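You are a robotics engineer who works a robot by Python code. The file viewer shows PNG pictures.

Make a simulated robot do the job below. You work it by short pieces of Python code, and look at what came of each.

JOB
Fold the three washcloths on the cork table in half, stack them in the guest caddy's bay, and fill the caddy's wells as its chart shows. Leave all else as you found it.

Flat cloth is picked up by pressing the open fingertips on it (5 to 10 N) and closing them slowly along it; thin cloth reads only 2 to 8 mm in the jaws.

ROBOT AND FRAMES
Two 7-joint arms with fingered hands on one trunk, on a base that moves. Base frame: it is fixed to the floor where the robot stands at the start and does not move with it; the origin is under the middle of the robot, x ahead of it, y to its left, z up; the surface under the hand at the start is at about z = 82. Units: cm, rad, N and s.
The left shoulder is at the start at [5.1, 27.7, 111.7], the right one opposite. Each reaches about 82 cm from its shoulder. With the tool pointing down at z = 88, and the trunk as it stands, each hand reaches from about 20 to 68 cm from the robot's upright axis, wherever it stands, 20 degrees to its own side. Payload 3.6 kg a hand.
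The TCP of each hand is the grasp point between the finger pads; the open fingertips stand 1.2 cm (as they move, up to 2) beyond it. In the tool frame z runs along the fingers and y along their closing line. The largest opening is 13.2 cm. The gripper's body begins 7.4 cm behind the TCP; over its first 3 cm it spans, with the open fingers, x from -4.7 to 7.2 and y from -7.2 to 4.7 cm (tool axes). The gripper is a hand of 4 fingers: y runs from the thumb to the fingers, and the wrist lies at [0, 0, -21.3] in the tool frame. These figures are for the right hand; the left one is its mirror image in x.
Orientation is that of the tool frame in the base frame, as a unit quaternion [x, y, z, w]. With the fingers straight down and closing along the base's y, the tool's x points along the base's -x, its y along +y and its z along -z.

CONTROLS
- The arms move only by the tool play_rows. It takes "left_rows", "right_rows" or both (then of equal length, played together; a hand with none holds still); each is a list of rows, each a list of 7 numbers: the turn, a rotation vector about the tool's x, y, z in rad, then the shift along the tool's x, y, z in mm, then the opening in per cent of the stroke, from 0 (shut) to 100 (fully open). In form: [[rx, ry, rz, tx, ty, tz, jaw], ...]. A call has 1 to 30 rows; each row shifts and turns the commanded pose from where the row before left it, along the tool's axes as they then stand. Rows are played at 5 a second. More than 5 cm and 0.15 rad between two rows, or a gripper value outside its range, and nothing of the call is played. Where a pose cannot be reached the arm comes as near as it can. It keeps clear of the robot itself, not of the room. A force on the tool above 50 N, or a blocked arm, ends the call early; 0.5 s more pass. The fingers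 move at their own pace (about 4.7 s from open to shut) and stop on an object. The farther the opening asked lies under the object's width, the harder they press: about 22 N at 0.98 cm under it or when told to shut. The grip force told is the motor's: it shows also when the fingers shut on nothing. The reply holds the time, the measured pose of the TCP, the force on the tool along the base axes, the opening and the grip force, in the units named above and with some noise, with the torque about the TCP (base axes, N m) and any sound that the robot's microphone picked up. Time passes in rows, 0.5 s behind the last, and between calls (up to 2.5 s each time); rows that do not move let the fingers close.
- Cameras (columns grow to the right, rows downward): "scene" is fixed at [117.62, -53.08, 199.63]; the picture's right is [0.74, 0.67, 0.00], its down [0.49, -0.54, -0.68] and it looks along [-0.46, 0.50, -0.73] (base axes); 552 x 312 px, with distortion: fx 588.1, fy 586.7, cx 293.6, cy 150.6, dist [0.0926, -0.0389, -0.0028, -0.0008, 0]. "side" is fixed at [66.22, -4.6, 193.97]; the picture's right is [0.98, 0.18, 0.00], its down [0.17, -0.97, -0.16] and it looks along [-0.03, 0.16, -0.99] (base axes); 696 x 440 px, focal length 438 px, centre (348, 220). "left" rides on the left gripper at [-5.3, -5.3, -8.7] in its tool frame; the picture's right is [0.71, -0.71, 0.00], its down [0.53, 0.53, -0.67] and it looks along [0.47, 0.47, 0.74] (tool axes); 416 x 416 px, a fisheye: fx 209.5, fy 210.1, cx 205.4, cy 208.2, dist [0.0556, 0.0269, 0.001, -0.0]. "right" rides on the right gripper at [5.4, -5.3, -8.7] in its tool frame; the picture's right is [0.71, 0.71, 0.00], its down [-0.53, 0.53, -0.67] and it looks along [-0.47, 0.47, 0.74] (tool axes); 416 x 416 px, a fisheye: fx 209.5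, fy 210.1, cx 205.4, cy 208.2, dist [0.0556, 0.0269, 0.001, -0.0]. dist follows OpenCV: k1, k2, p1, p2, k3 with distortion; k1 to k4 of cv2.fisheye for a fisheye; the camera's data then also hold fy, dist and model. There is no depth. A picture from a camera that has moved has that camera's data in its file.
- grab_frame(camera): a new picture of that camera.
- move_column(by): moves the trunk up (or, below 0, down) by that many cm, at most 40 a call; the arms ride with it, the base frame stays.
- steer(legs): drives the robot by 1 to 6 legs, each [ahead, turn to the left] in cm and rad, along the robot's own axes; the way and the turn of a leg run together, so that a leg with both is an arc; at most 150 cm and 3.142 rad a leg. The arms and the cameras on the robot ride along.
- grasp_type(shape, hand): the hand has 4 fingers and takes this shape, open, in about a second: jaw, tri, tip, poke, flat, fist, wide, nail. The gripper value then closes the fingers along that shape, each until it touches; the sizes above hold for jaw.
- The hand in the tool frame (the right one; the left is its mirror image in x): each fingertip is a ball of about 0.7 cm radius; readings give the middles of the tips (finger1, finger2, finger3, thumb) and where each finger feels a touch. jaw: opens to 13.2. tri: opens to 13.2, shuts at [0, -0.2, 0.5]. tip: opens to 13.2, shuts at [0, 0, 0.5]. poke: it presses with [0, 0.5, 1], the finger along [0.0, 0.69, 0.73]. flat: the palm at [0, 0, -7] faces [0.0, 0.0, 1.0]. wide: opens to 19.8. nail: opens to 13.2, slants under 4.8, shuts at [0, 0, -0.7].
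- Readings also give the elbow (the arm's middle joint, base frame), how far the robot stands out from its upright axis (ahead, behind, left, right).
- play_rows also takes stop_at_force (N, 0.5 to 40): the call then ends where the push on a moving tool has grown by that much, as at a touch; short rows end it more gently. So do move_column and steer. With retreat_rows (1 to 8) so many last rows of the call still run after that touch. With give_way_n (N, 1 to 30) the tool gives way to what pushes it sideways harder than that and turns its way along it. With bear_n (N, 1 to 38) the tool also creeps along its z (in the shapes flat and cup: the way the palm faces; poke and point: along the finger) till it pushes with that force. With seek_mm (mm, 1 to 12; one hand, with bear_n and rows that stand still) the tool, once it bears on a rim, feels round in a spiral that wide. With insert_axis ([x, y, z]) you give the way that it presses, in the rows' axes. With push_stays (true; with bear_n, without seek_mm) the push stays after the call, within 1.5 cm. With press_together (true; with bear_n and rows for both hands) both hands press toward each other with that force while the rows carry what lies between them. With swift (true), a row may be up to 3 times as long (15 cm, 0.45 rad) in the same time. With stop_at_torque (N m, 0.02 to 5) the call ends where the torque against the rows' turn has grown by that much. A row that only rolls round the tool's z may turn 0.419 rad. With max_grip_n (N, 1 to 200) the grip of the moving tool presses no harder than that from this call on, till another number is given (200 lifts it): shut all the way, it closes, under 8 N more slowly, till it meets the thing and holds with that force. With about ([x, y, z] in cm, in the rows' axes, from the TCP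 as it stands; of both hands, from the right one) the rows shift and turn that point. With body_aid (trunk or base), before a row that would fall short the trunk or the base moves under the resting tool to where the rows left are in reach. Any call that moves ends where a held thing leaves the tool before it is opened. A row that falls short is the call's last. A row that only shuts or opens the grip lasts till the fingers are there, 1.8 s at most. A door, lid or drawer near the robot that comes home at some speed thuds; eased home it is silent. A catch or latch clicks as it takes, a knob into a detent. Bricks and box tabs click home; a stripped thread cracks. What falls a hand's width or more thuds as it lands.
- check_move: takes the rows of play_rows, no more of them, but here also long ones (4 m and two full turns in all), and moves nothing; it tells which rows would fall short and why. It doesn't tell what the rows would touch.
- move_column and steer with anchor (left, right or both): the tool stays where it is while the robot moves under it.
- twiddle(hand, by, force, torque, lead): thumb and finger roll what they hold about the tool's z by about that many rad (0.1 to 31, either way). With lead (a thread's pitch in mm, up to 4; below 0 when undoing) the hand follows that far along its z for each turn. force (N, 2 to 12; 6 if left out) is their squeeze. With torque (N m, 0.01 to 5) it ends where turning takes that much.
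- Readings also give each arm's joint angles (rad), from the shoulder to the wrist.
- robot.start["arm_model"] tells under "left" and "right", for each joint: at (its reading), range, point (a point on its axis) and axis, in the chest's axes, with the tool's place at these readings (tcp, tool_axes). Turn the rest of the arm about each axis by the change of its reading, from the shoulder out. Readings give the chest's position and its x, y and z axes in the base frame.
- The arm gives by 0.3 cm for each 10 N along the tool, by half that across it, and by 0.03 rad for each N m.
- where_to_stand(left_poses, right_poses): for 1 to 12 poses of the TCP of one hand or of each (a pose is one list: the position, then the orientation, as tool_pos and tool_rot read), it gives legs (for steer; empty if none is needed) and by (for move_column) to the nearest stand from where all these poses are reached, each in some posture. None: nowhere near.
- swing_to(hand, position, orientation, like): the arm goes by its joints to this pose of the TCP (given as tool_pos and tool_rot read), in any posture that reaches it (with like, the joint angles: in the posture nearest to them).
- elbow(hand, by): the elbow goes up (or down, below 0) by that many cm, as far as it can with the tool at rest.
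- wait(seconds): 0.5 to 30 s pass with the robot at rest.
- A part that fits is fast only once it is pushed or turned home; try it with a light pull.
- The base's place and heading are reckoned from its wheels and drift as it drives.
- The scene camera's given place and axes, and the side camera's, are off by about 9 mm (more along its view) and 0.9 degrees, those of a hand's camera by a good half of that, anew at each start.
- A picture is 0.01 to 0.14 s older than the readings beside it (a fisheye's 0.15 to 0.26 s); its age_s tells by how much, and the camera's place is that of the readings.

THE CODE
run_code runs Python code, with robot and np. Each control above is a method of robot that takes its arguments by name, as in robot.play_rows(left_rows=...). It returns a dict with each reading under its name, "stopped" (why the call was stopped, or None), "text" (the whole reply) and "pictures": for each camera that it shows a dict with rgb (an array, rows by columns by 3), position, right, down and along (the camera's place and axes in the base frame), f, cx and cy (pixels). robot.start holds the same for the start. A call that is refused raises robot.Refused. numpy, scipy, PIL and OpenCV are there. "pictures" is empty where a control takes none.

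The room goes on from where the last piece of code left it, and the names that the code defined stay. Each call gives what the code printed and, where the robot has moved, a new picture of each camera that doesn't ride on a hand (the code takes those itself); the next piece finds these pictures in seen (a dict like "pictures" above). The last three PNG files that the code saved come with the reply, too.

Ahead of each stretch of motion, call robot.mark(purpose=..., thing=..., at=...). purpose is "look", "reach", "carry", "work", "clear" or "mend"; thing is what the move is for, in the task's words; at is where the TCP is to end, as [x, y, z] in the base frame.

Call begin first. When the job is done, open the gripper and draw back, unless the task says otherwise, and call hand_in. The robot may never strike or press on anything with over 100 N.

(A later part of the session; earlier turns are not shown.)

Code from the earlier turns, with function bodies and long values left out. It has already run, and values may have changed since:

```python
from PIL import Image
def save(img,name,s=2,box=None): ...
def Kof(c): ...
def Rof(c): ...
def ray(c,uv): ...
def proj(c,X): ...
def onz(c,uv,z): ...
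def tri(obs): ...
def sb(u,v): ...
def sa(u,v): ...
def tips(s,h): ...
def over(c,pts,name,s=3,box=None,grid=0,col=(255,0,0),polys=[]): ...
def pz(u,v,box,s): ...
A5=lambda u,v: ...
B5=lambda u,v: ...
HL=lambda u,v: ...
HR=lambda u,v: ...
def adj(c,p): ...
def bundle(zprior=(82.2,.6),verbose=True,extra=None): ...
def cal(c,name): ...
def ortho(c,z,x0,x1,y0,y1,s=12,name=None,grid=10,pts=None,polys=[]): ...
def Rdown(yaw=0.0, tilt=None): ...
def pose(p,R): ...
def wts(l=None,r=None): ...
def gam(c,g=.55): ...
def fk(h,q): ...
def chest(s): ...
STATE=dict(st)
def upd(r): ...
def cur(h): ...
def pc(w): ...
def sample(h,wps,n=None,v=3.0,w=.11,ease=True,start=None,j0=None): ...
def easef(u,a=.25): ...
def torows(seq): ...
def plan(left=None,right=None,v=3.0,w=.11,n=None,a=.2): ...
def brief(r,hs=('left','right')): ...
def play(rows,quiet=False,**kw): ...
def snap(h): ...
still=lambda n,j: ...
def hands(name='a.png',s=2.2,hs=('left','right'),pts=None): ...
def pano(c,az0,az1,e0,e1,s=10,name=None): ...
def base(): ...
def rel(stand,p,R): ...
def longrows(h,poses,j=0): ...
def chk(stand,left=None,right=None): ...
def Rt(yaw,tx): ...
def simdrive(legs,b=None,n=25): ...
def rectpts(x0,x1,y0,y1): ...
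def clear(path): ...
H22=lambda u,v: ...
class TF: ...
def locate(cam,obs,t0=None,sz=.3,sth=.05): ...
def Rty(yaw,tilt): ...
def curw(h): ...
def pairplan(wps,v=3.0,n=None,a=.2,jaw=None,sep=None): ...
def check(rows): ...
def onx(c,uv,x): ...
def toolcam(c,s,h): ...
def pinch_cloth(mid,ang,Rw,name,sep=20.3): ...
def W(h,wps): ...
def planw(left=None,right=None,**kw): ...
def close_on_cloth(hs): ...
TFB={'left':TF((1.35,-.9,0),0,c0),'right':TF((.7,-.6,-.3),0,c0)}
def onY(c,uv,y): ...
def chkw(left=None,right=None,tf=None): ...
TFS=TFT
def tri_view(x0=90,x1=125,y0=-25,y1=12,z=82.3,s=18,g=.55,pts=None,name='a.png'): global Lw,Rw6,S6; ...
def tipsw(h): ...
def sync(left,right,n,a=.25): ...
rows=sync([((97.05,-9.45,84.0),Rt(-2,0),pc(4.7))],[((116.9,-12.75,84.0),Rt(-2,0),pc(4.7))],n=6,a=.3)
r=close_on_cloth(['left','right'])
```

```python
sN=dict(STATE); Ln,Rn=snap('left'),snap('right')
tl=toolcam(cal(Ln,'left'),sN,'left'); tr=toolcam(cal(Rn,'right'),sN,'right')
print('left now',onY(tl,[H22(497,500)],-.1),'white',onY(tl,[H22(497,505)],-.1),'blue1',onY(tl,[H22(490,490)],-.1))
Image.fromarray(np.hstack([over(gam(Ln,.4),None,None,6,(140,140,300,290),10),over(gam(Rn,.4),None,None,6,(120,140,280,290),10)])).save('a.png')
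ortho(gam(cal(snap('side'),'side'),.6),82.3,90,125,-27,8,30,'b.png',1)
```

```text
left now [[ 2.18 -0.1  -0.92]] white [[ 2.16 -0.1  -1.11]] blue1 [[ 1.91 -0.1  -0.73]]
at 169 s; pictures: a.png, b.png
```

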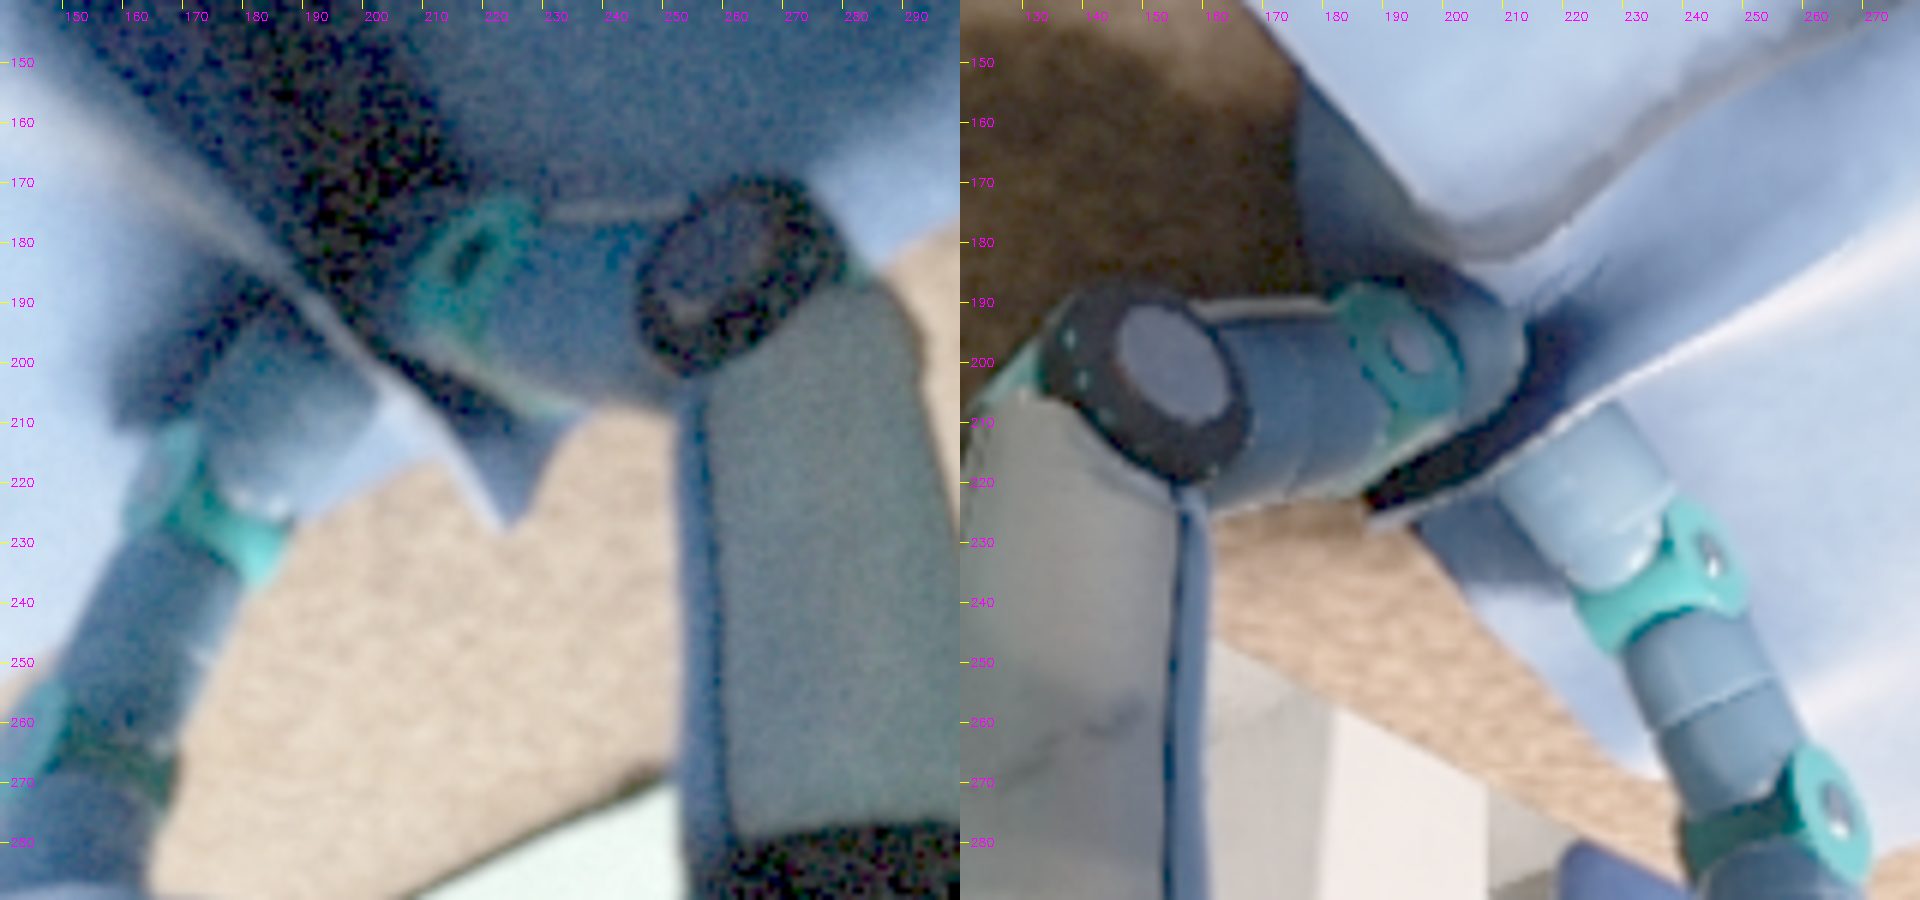

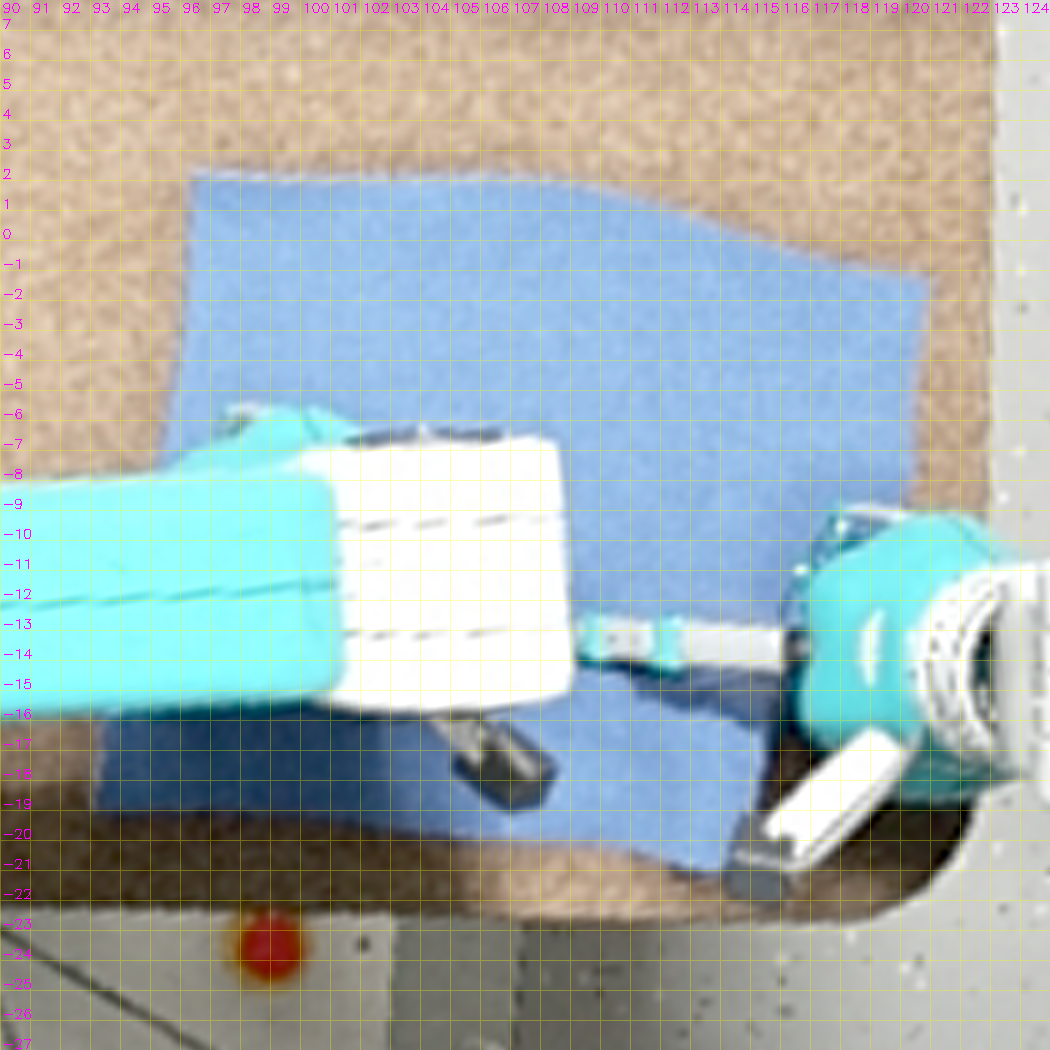

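```python
robot.mark(purpose='mend',thing='blue washcloth: pinch is 1 cm off the middle',at=list(cur('left')[0]+[0,1,0]))
op=[[0,0,0,0,-17/8,0,float(j)] for j in np.linspace(0,pc(3.5),9)[1:]]+still(2,pc(3.5))
r=play({'left_rows':op,'right_rows':op},bear_n=6)
print(r['left_fingertips'],r['right_fingertips'])
tri_view(y0=-27,y1=8,pts=np.vstack([tipsw('left')[[1,3]],tipsw('right')[[1,3]]])); hands('b.png');
```

```text
t 171.5 stopped: None
  left pos [96.0, -10.12, 82.96] rot [0.015, 1.0, 0.0, -0.001] F [0.0, 0.4, 0.0] w 2.97 gf 7.7 elb [67.5, -13.79, 107.8]
  right pos [116.41, -13.14, 83.47] rot [0.014, 1.0, 0.0, 0.001] F [0.0, 0.0, 0.3] w 3.01 gf 6.6 elb [145.1, -15.31, 107.59]
  + left_mean force [0.03, 0.9, 5.01]
  + right_mean force [-0.21, 0.08, 5.12]
  + left joints allow a turn about the tool's z of [1.396, -4.712]
  + right joints allow a turn about the tool's z of [1.396, -4.538]
[[-8.86, 0.07, -0.43], [-0.08, 0.52, -0.46], [9.13, 0.03, -0.53], [-0.04, -1.08, -0.12]] [[9.07, 0.01, -0.52], [-0.02, 0.67, -0.44], [-8.62, 0.04, -0.08], [-0.06, -1.08, -0.09]]
at 173 s; pictures: scene, side, a.png, b.png
```

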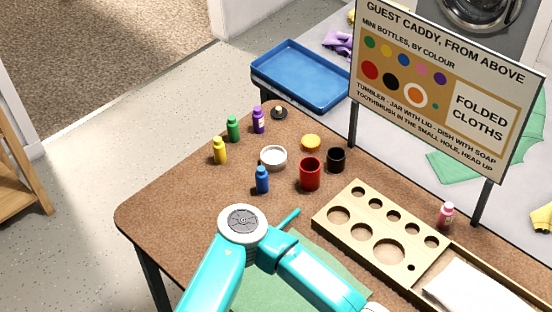

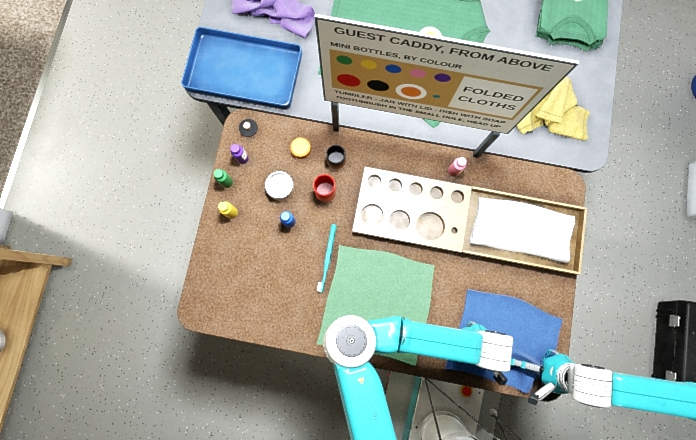

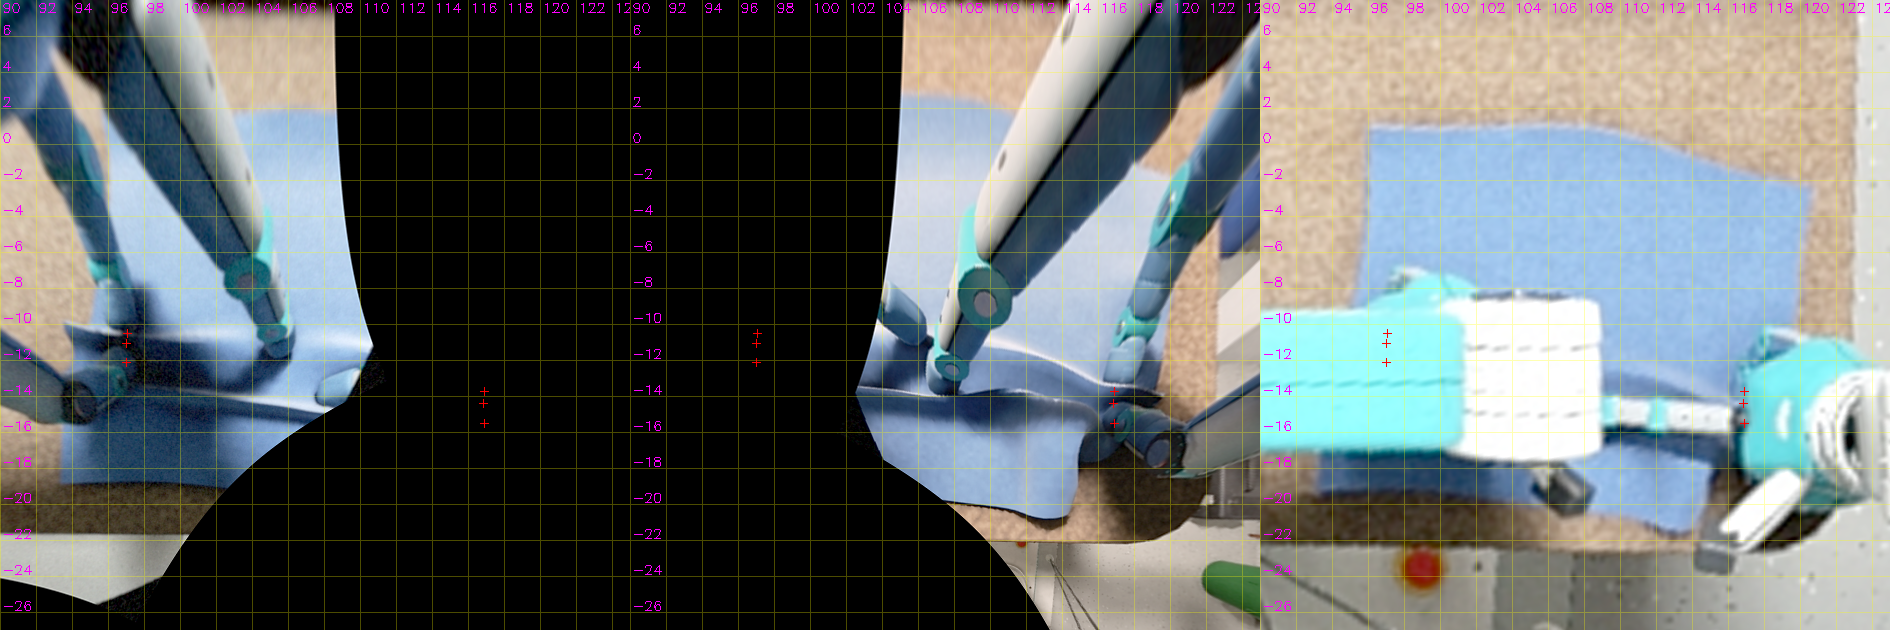

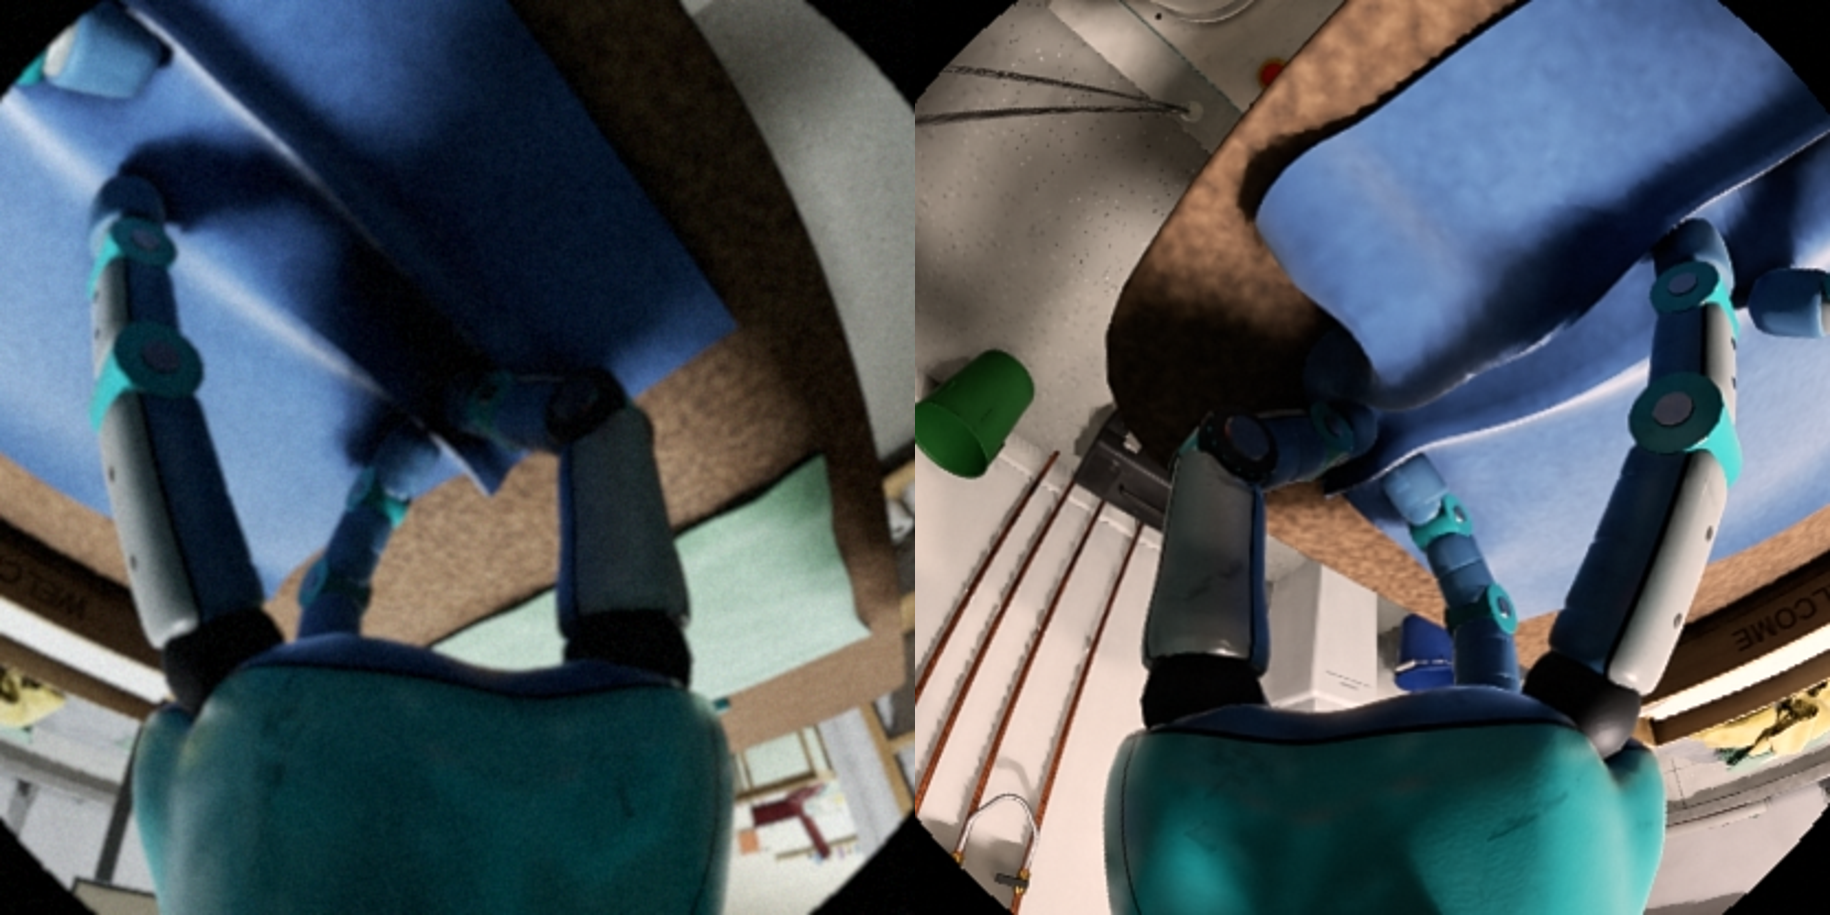

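```python
robot.mark(purpose='work',thing='blue washcloth: lift it folded',at=list(TFS['left'].o((97.3,-8,99.5))))
c2=[[0,0,0,0,0,0,float(j)] for j in np.r_[np.linspace(pc(2.5),0,6)[1:],0,0]]
r=play({'left_rows':c2,'right_rows':c2},bear_n=6)
print(r['left_fingertips'],r['right_fingertips'])
if not r['stopped'] and min(r['left_gripper_force'],r['right_gripper_force'])>15:
    m=(curw('left')[0]+curw('right')[0])/2
    rows=pairplan([((m[0],m[1]+.5,93),-9,Rty(-1,0)),((107.4,-8,99.8),-4,Rty(4,0))],n=16,a=.35)
    r=play(rows)
hands('b.png');
```

```text
t 175.0 stopped: None
  left pos [96.02, -10.23, 83.06] rot [0.016, 1.0, 0.002, 0.0] F [0.1, -0.2, 5.2] w 1.29 gf 22.2 elb [67.49, -13.8, 107.9]
  right pos [116.36, -13.24, 83.51] rot [0.014, 1.0, 0.001, 0.0] F [1.2, -1.2, 6.0] w 1.44 gf 22.5 elb [145.1, -15.21, 107.6]
  + left_mean force [-0.33, -0.31, 5.3]
  + right_mean force [1.28, -0.94, 5.4]
  + left joints allow a turn about the tool's z of [1.396, -4.712]
  + right joints allow a turn about the tool's z of [1.396, -4.538]
[[-8.03, 0.06, 0.14], [-0.02, 0.77, 0.18], [7.56, -0.03, 0.45], [-0.05, -0.8, 0.18]] [[8.0, 0.04, 0.22], [-0.03, 0.72, 0.16], [-7.51, -0.06, 0.39], [-0.07, -0.8, 0.15]]
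t 178.6 stopped: None
  left pos [96.38, -6.2, 99.48] rot [-0.036, 0.999, -0.003, -0.002] F [0.0, 0.1, -0.2] w 1.26 gf 22.5 elb [68.79, -13.3, 116.61]
  right pos [116.91, -7.3, 99.91] rot [-0.034, 0.999, -0.003, 0.001] F [-0.1, 0.0, 0.1] w 1.4 gf 22.0 elb [144.3, -15.1, 116.5]
  + left joints allow a turn about the tool's z of [1.396, -4.712]
  + right joints allow a turn about the tool's z of [1.745, -4.189]
at 180 s; pictures: scene, side, b.png
```

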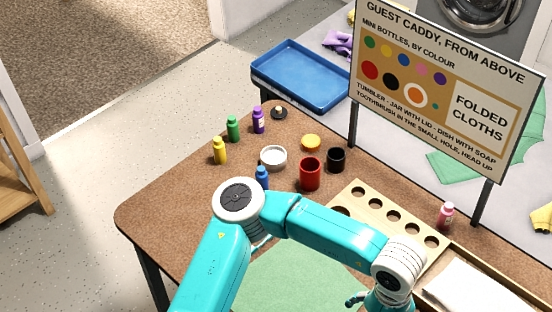

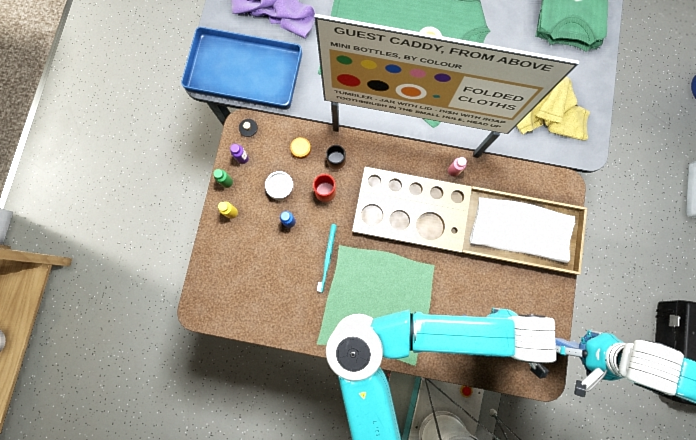

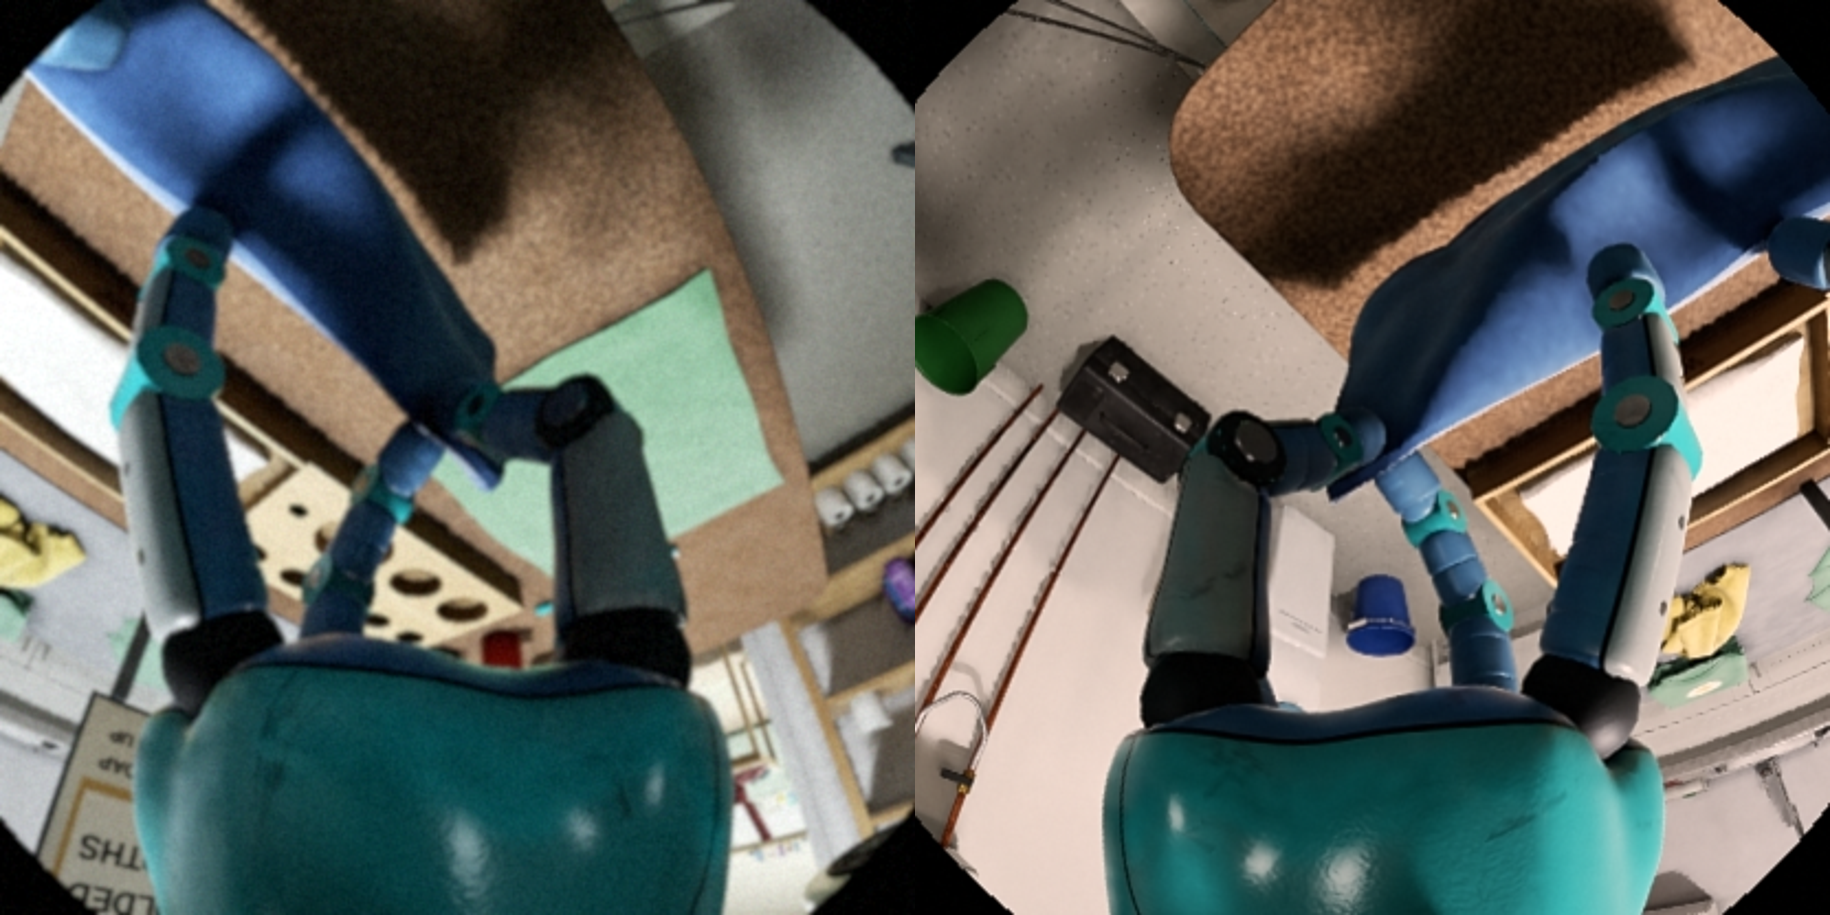

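```python
TFS=TFB
robot.mark(purpose='carry',thing='folded blue washcloth to the bay',at=list(TFS['left'].o((97.5,13.4,86.8))))
rows=pairplan([((107.7,17,100.3),-.9,Rty(7,28)),((107.7,23.4,98.6),-.9,Rty(7,37))])
if check(rows):
    r=play(rows); L4,R4=snap('left'),snap('right')
    Image.fromarray(np.hstack([over(gam(L4,.5),None,None,3.5,(100,0,370,260),20),over(gam(R4,.5),None,None,3.5,(80,0,350,260),20)])).save('a.png')
    save(gam(snap('scene'),.6),'b.png',8,(420,200,552,312))
```

```text
['every row is in reach']
t 183.0 stopped: None
  left pos [96.35, 24.41, 98.76] rot [-0.057, 0.946, 0.319, -0.019] F [0.0, 0.2, -0.4] w 1.23 gf 21.9 elb [78.7, -10.2, 114.6]
  right pos [116.91, 23.87, 98.97] rot [-0.06, 0.945, 0.32, -0.02] F [-0.1, 0.0, 1.4] w 1.33 gf 22.4 elb [132.3, -14.49, 113.89]
  + left joints allow a turn about the tool's z of [0.873, -5.411]
  + right joints allow a turn about the tool's z of [2.443, -3.491]
at 184 s; pictures: scene, side, a.png, b.png
```

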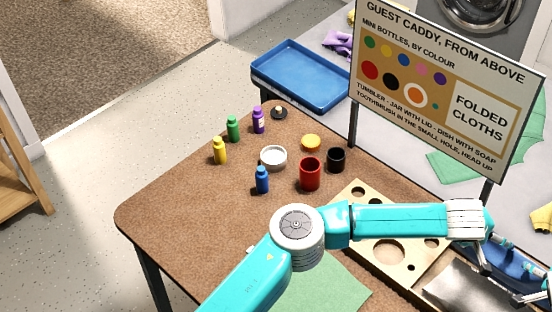

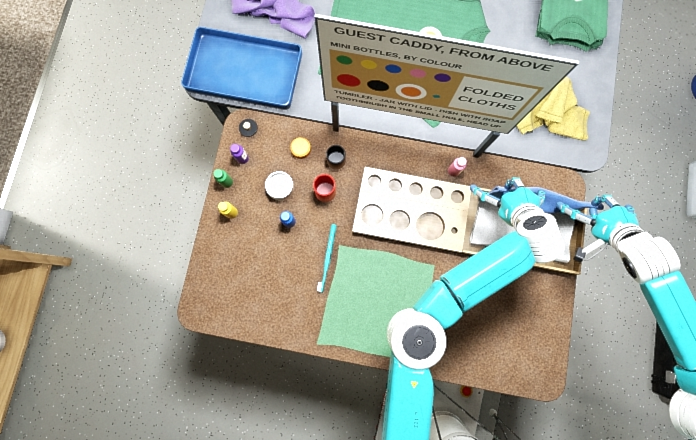

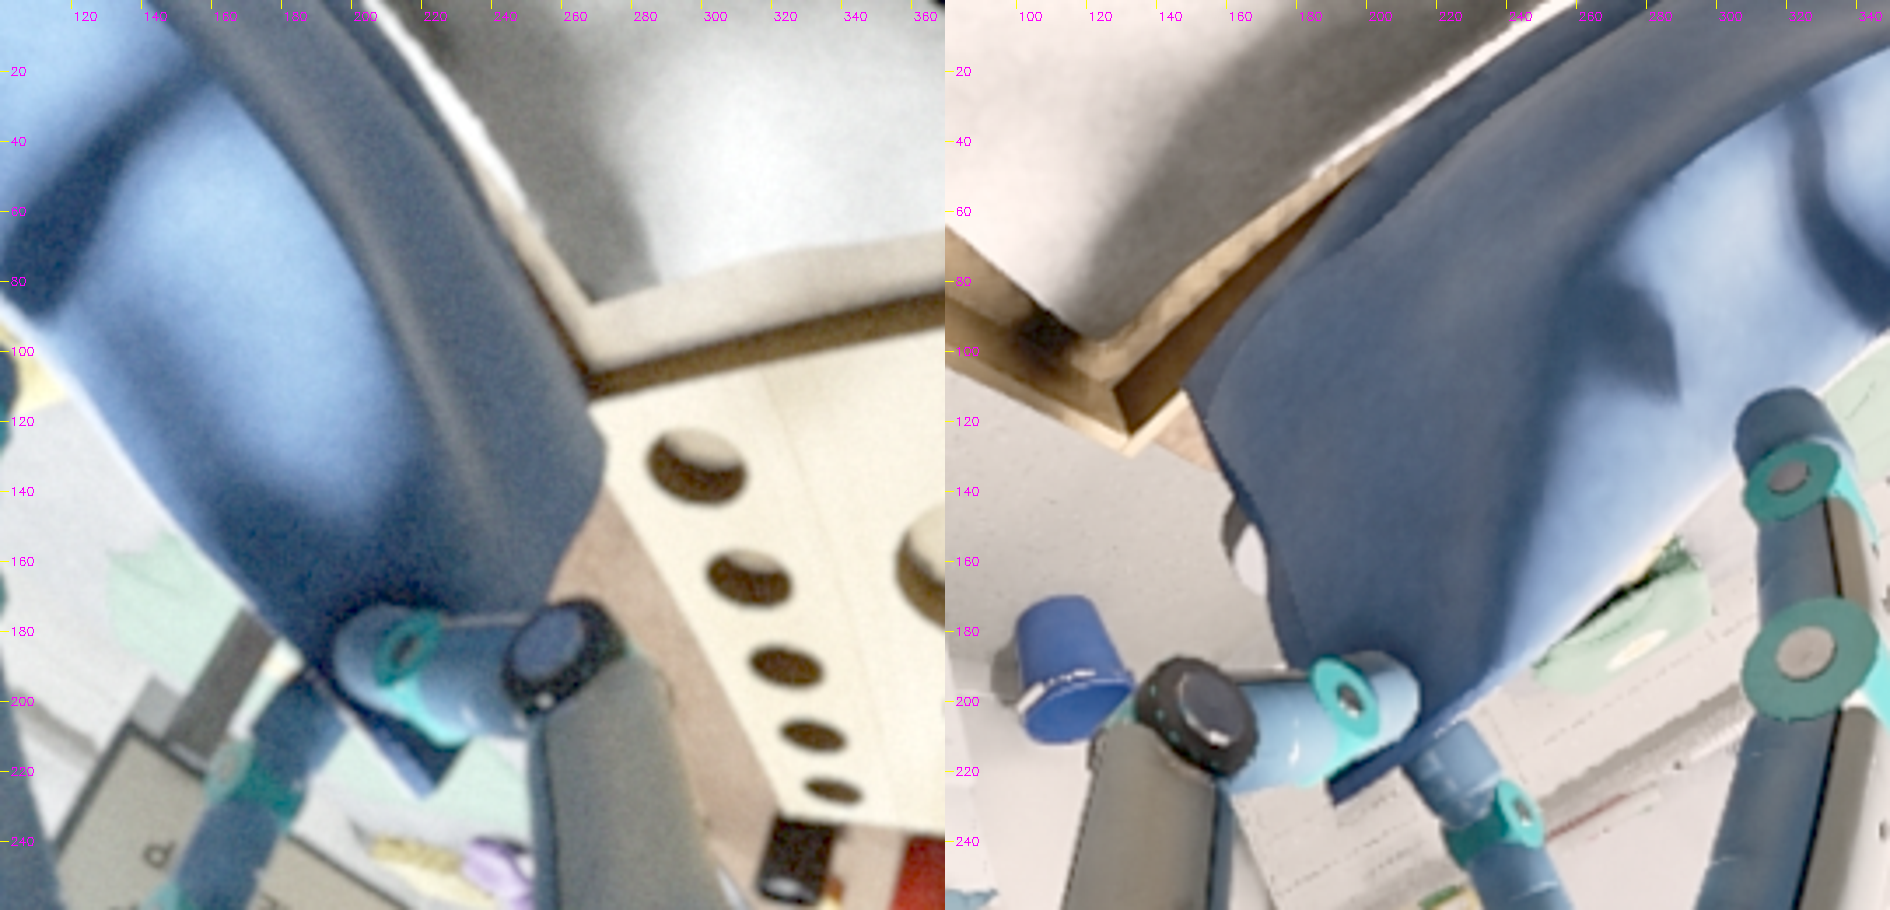

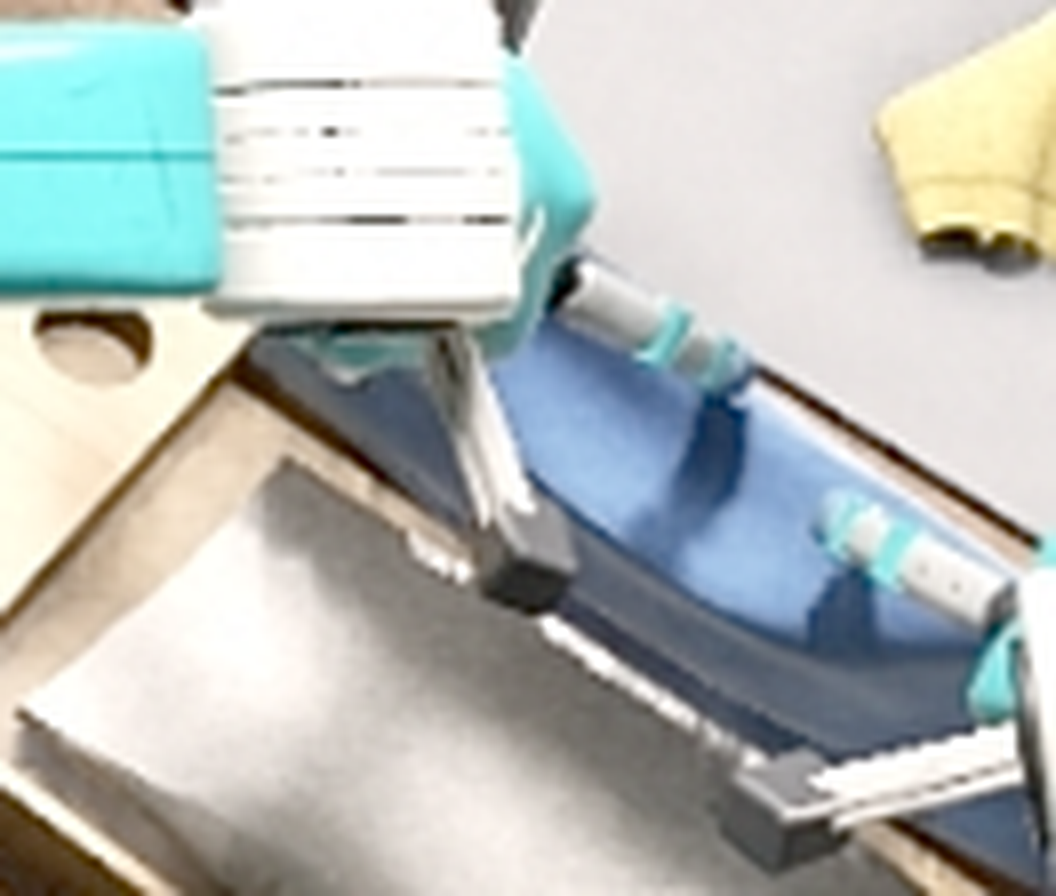

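```python
L4,R4=snap('left'),snap('right'); C4=cal(snap('scene'),'scene')
Lw=TFS['left'].cam(cal(L4,'left')); Rw_=TFS['right'].cam(cal(R4,'right'))
print(tri([(Lw,(271,126)),(C4,pz(243,352,(420,200),8))]))
for y in (23,24,25,26): print(y,onY(Lw,[(271,126),(268,140),(255,170)],y).ravel(),onY(Rw_,[(148,110),(154,112),(185,72),(230,28)],y).ravel())
def avg(cam,n=8):
    ps=[snap(cam) for _ in range(n)]; d=dict(ps[-1]); d['rgb']=np.mean([p['rgb'].astype(float) for p in ps],0); d['rgb']=np.clip(d['rgb'],0,255); return d
def enh(c,g=.5,k=1.):
    d=dict(c); d['rgb']=np.clip(255*(k*c['rgb']/255.)**g,0,255).astype(np.uint8); return d
La,Ra=avg('left'),avg('right')
Image.fromarray(np.hstack([over(enh(La,.8,3.5),None,None,5,(150,0,330,200),20),over(enh(Ra,.8,3.5),None,None,5,(120,0,300,200),20)])).save('a.png')
```

```text
(array([94.21, 23.72, 88.47]), [0.23, 0.23])
23 [95.12 23.   89.9  94.84 23.   91.28 94.9  23.   94.42] [118.41  23.    89.03 118.02  23.    89.72 114.32  23.    88.64 109.58  23.    87.86]
24 [94.13 24.   88.47 93.81 24.   89.99 93.88 24.   93.49] [118.88  24.    87.8  118.45  24.    88.55 114.41  24.    87.37 109.22  24.    86.52]
25 [93.13 25.   87.03 92.78 25.   88.71 92.85 25.   92.55] [119.36  25.    86.57 118.89  25.    87.39 114.5   25.    86.11 108.87  25.    85.18]
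26 [92.13 26.   85.59 91.75 26.   87.43 91.83 26.   91.62] [119.83  26.    85.34 119.33  26.    86.22 114.59  26.    84.84 108.52  26.    83.84]
at 184 s; pictures: a.png
```

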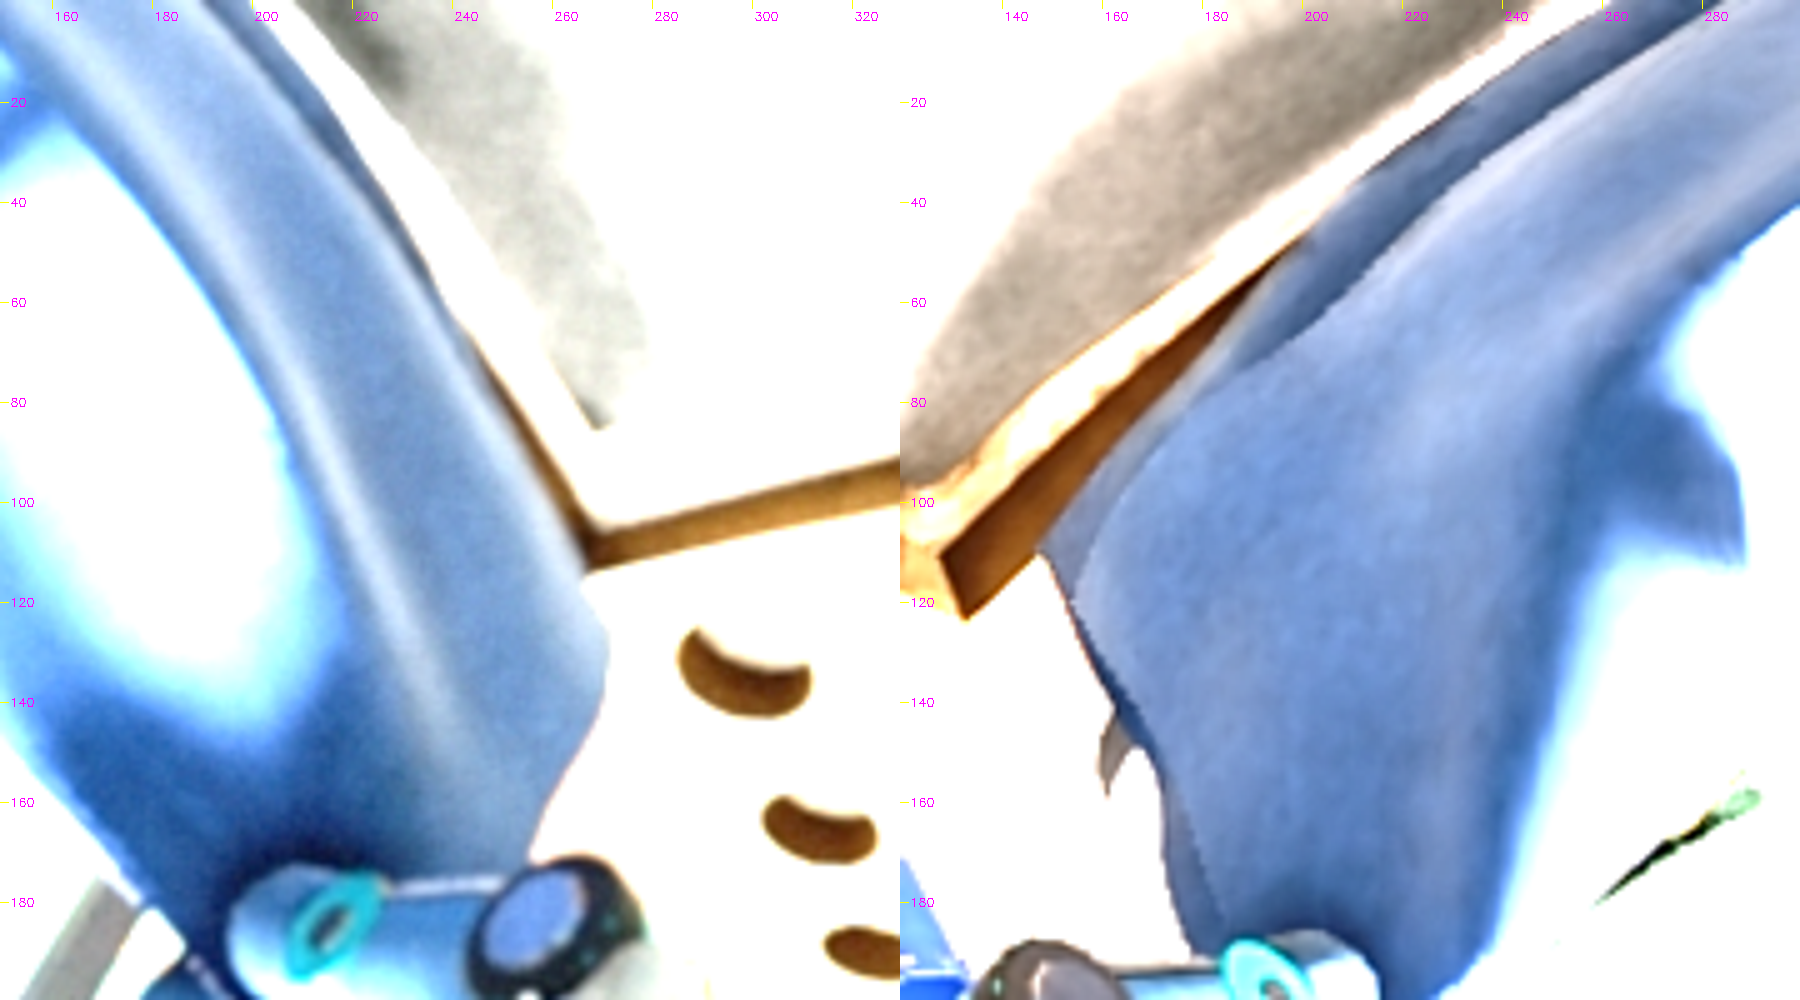

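```python
sep=np.linalg.norm((curw('left')[0]-curw('right')[0])[:2])+.4
rows=pairplan([((107.7,23.2,96.4),-.9,Rty(7,34)),((107.7,21.5,95.2),-.9,Rty(7,28)),((107.7,18.5,95.0),-.9,Rty(7,20))],n=10,sep=sep)
r=play(rows)
La,Ra=avg('left',4),avg('right',4)
Image.fromarray(np.hstack([over(enh(La,.6,1.8),None,None,3.5,(100,0,370,260),20),over(enh(Ra,.6,1.8),None,None,3.5,(80,0,350,260),20)])).save('a.png')
```

```text
t 186.6 stopped: None
  left pos [96.25, 19.57, 94.95] rot [-0.062, 0.983, 0.172, -0.012] F [0.1, 0.1, -0.3] w 1.23 gf 22.0 elb [78.79, -10.1, 113.6]
  right pos [117.2, 18.91, 95.31] rot [-0.059, 0.983, 0.171, -0.01] F [-0.2, 0.3, 0.8] w 1.29 gf 22.5 elb [127.19, -15.8, 114.01]
  + left joints allow a turn about the tool's z of [0.698, -5.411]
  + right joints allow a turn about the tool's z of [2.618, -3.316]
at 187 s; pictures: scene, side, a.png
```

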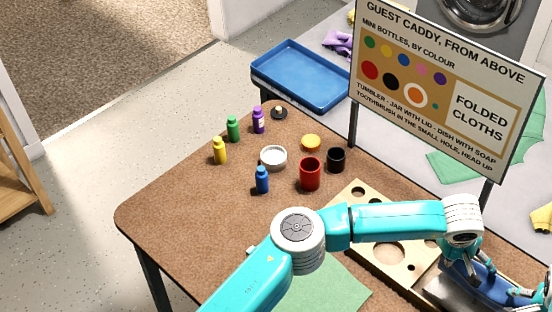

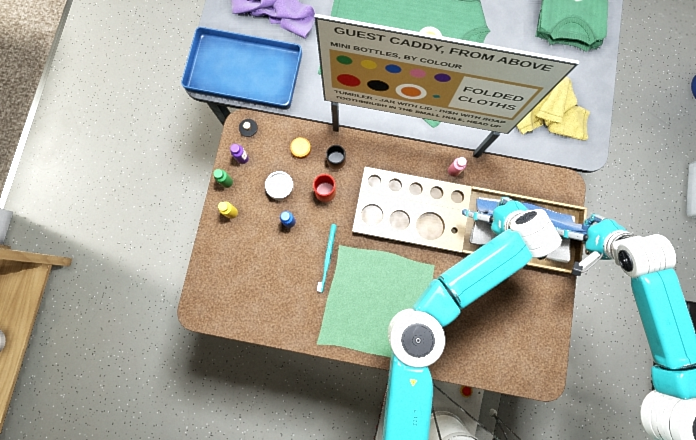

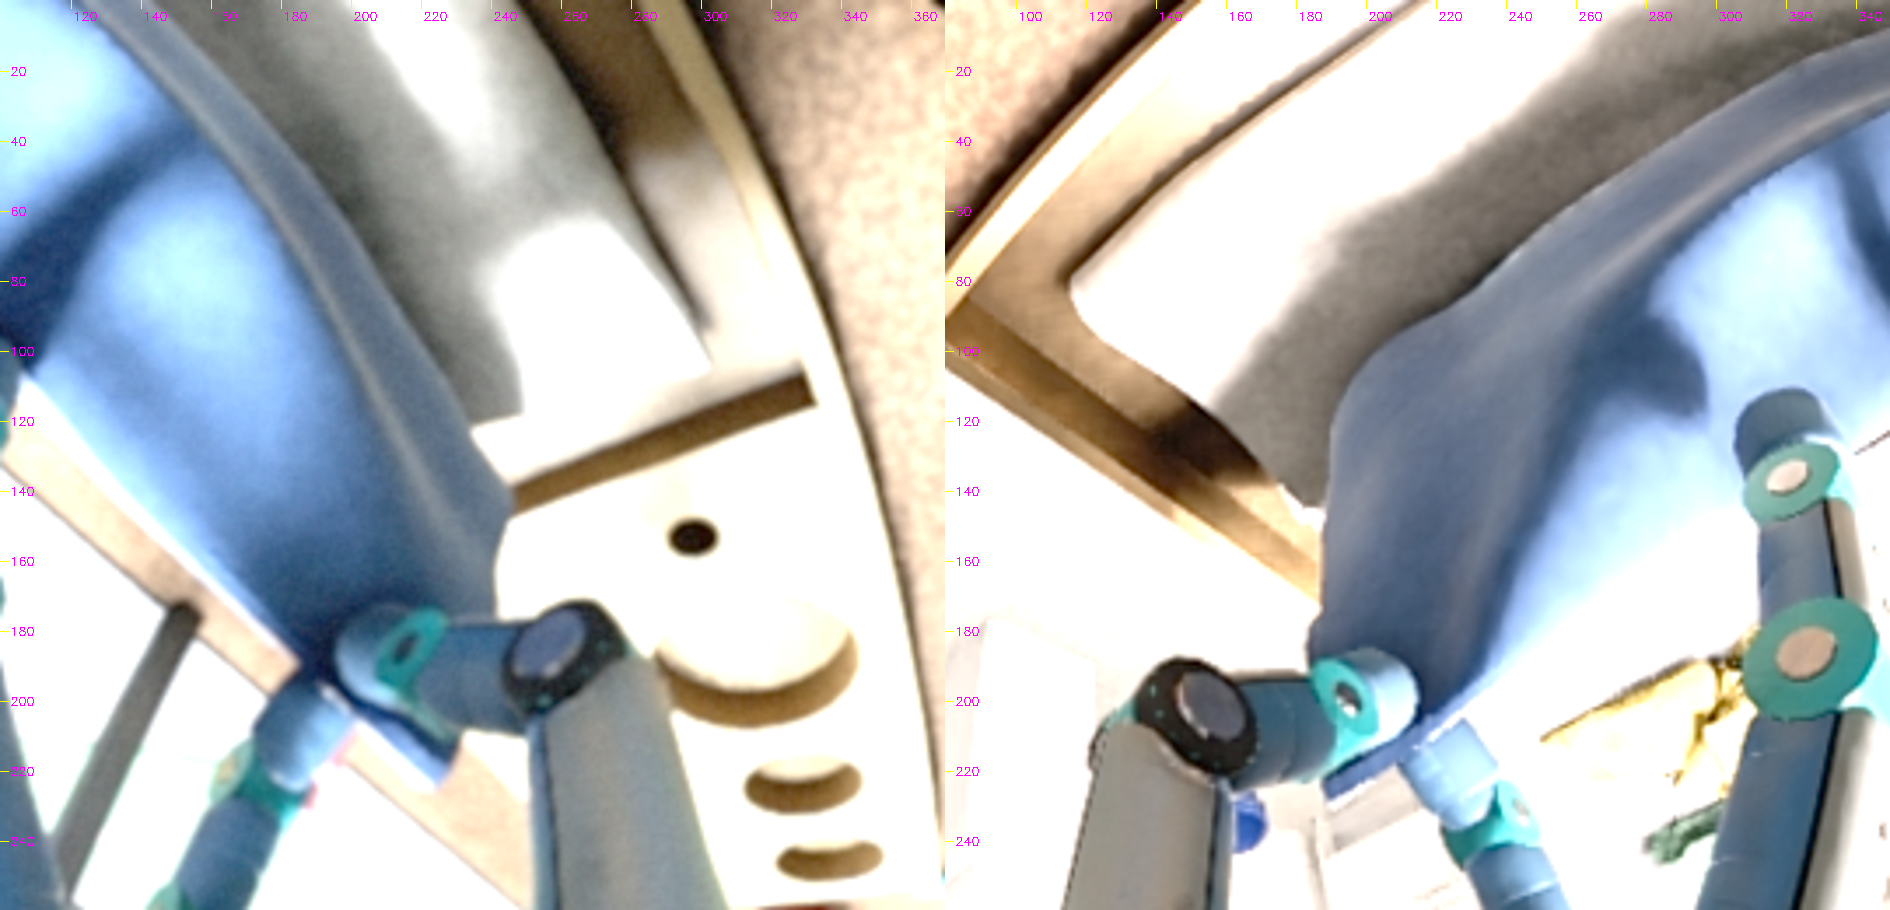

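```python
Sa,Ca=avg('side',4),avg('scene',4)
over(enh(Sa,.6,1.2),None,'a.png',10,(460,180,620,260),10); over(enh(Ca,.6,1.5),None,'b.png',10,(415,220,552,312),10)
Image.fromarray(np.hstack([over(enh(La,.8,3.5),None,None,5,(150,0,330,200),20),over(enh(Ra,.8,3.5),None,None,5,(140,20,320,220),20)])).save('c.png')
```

```text
at 187 s; pictures: a.png, b.png, c.png
```

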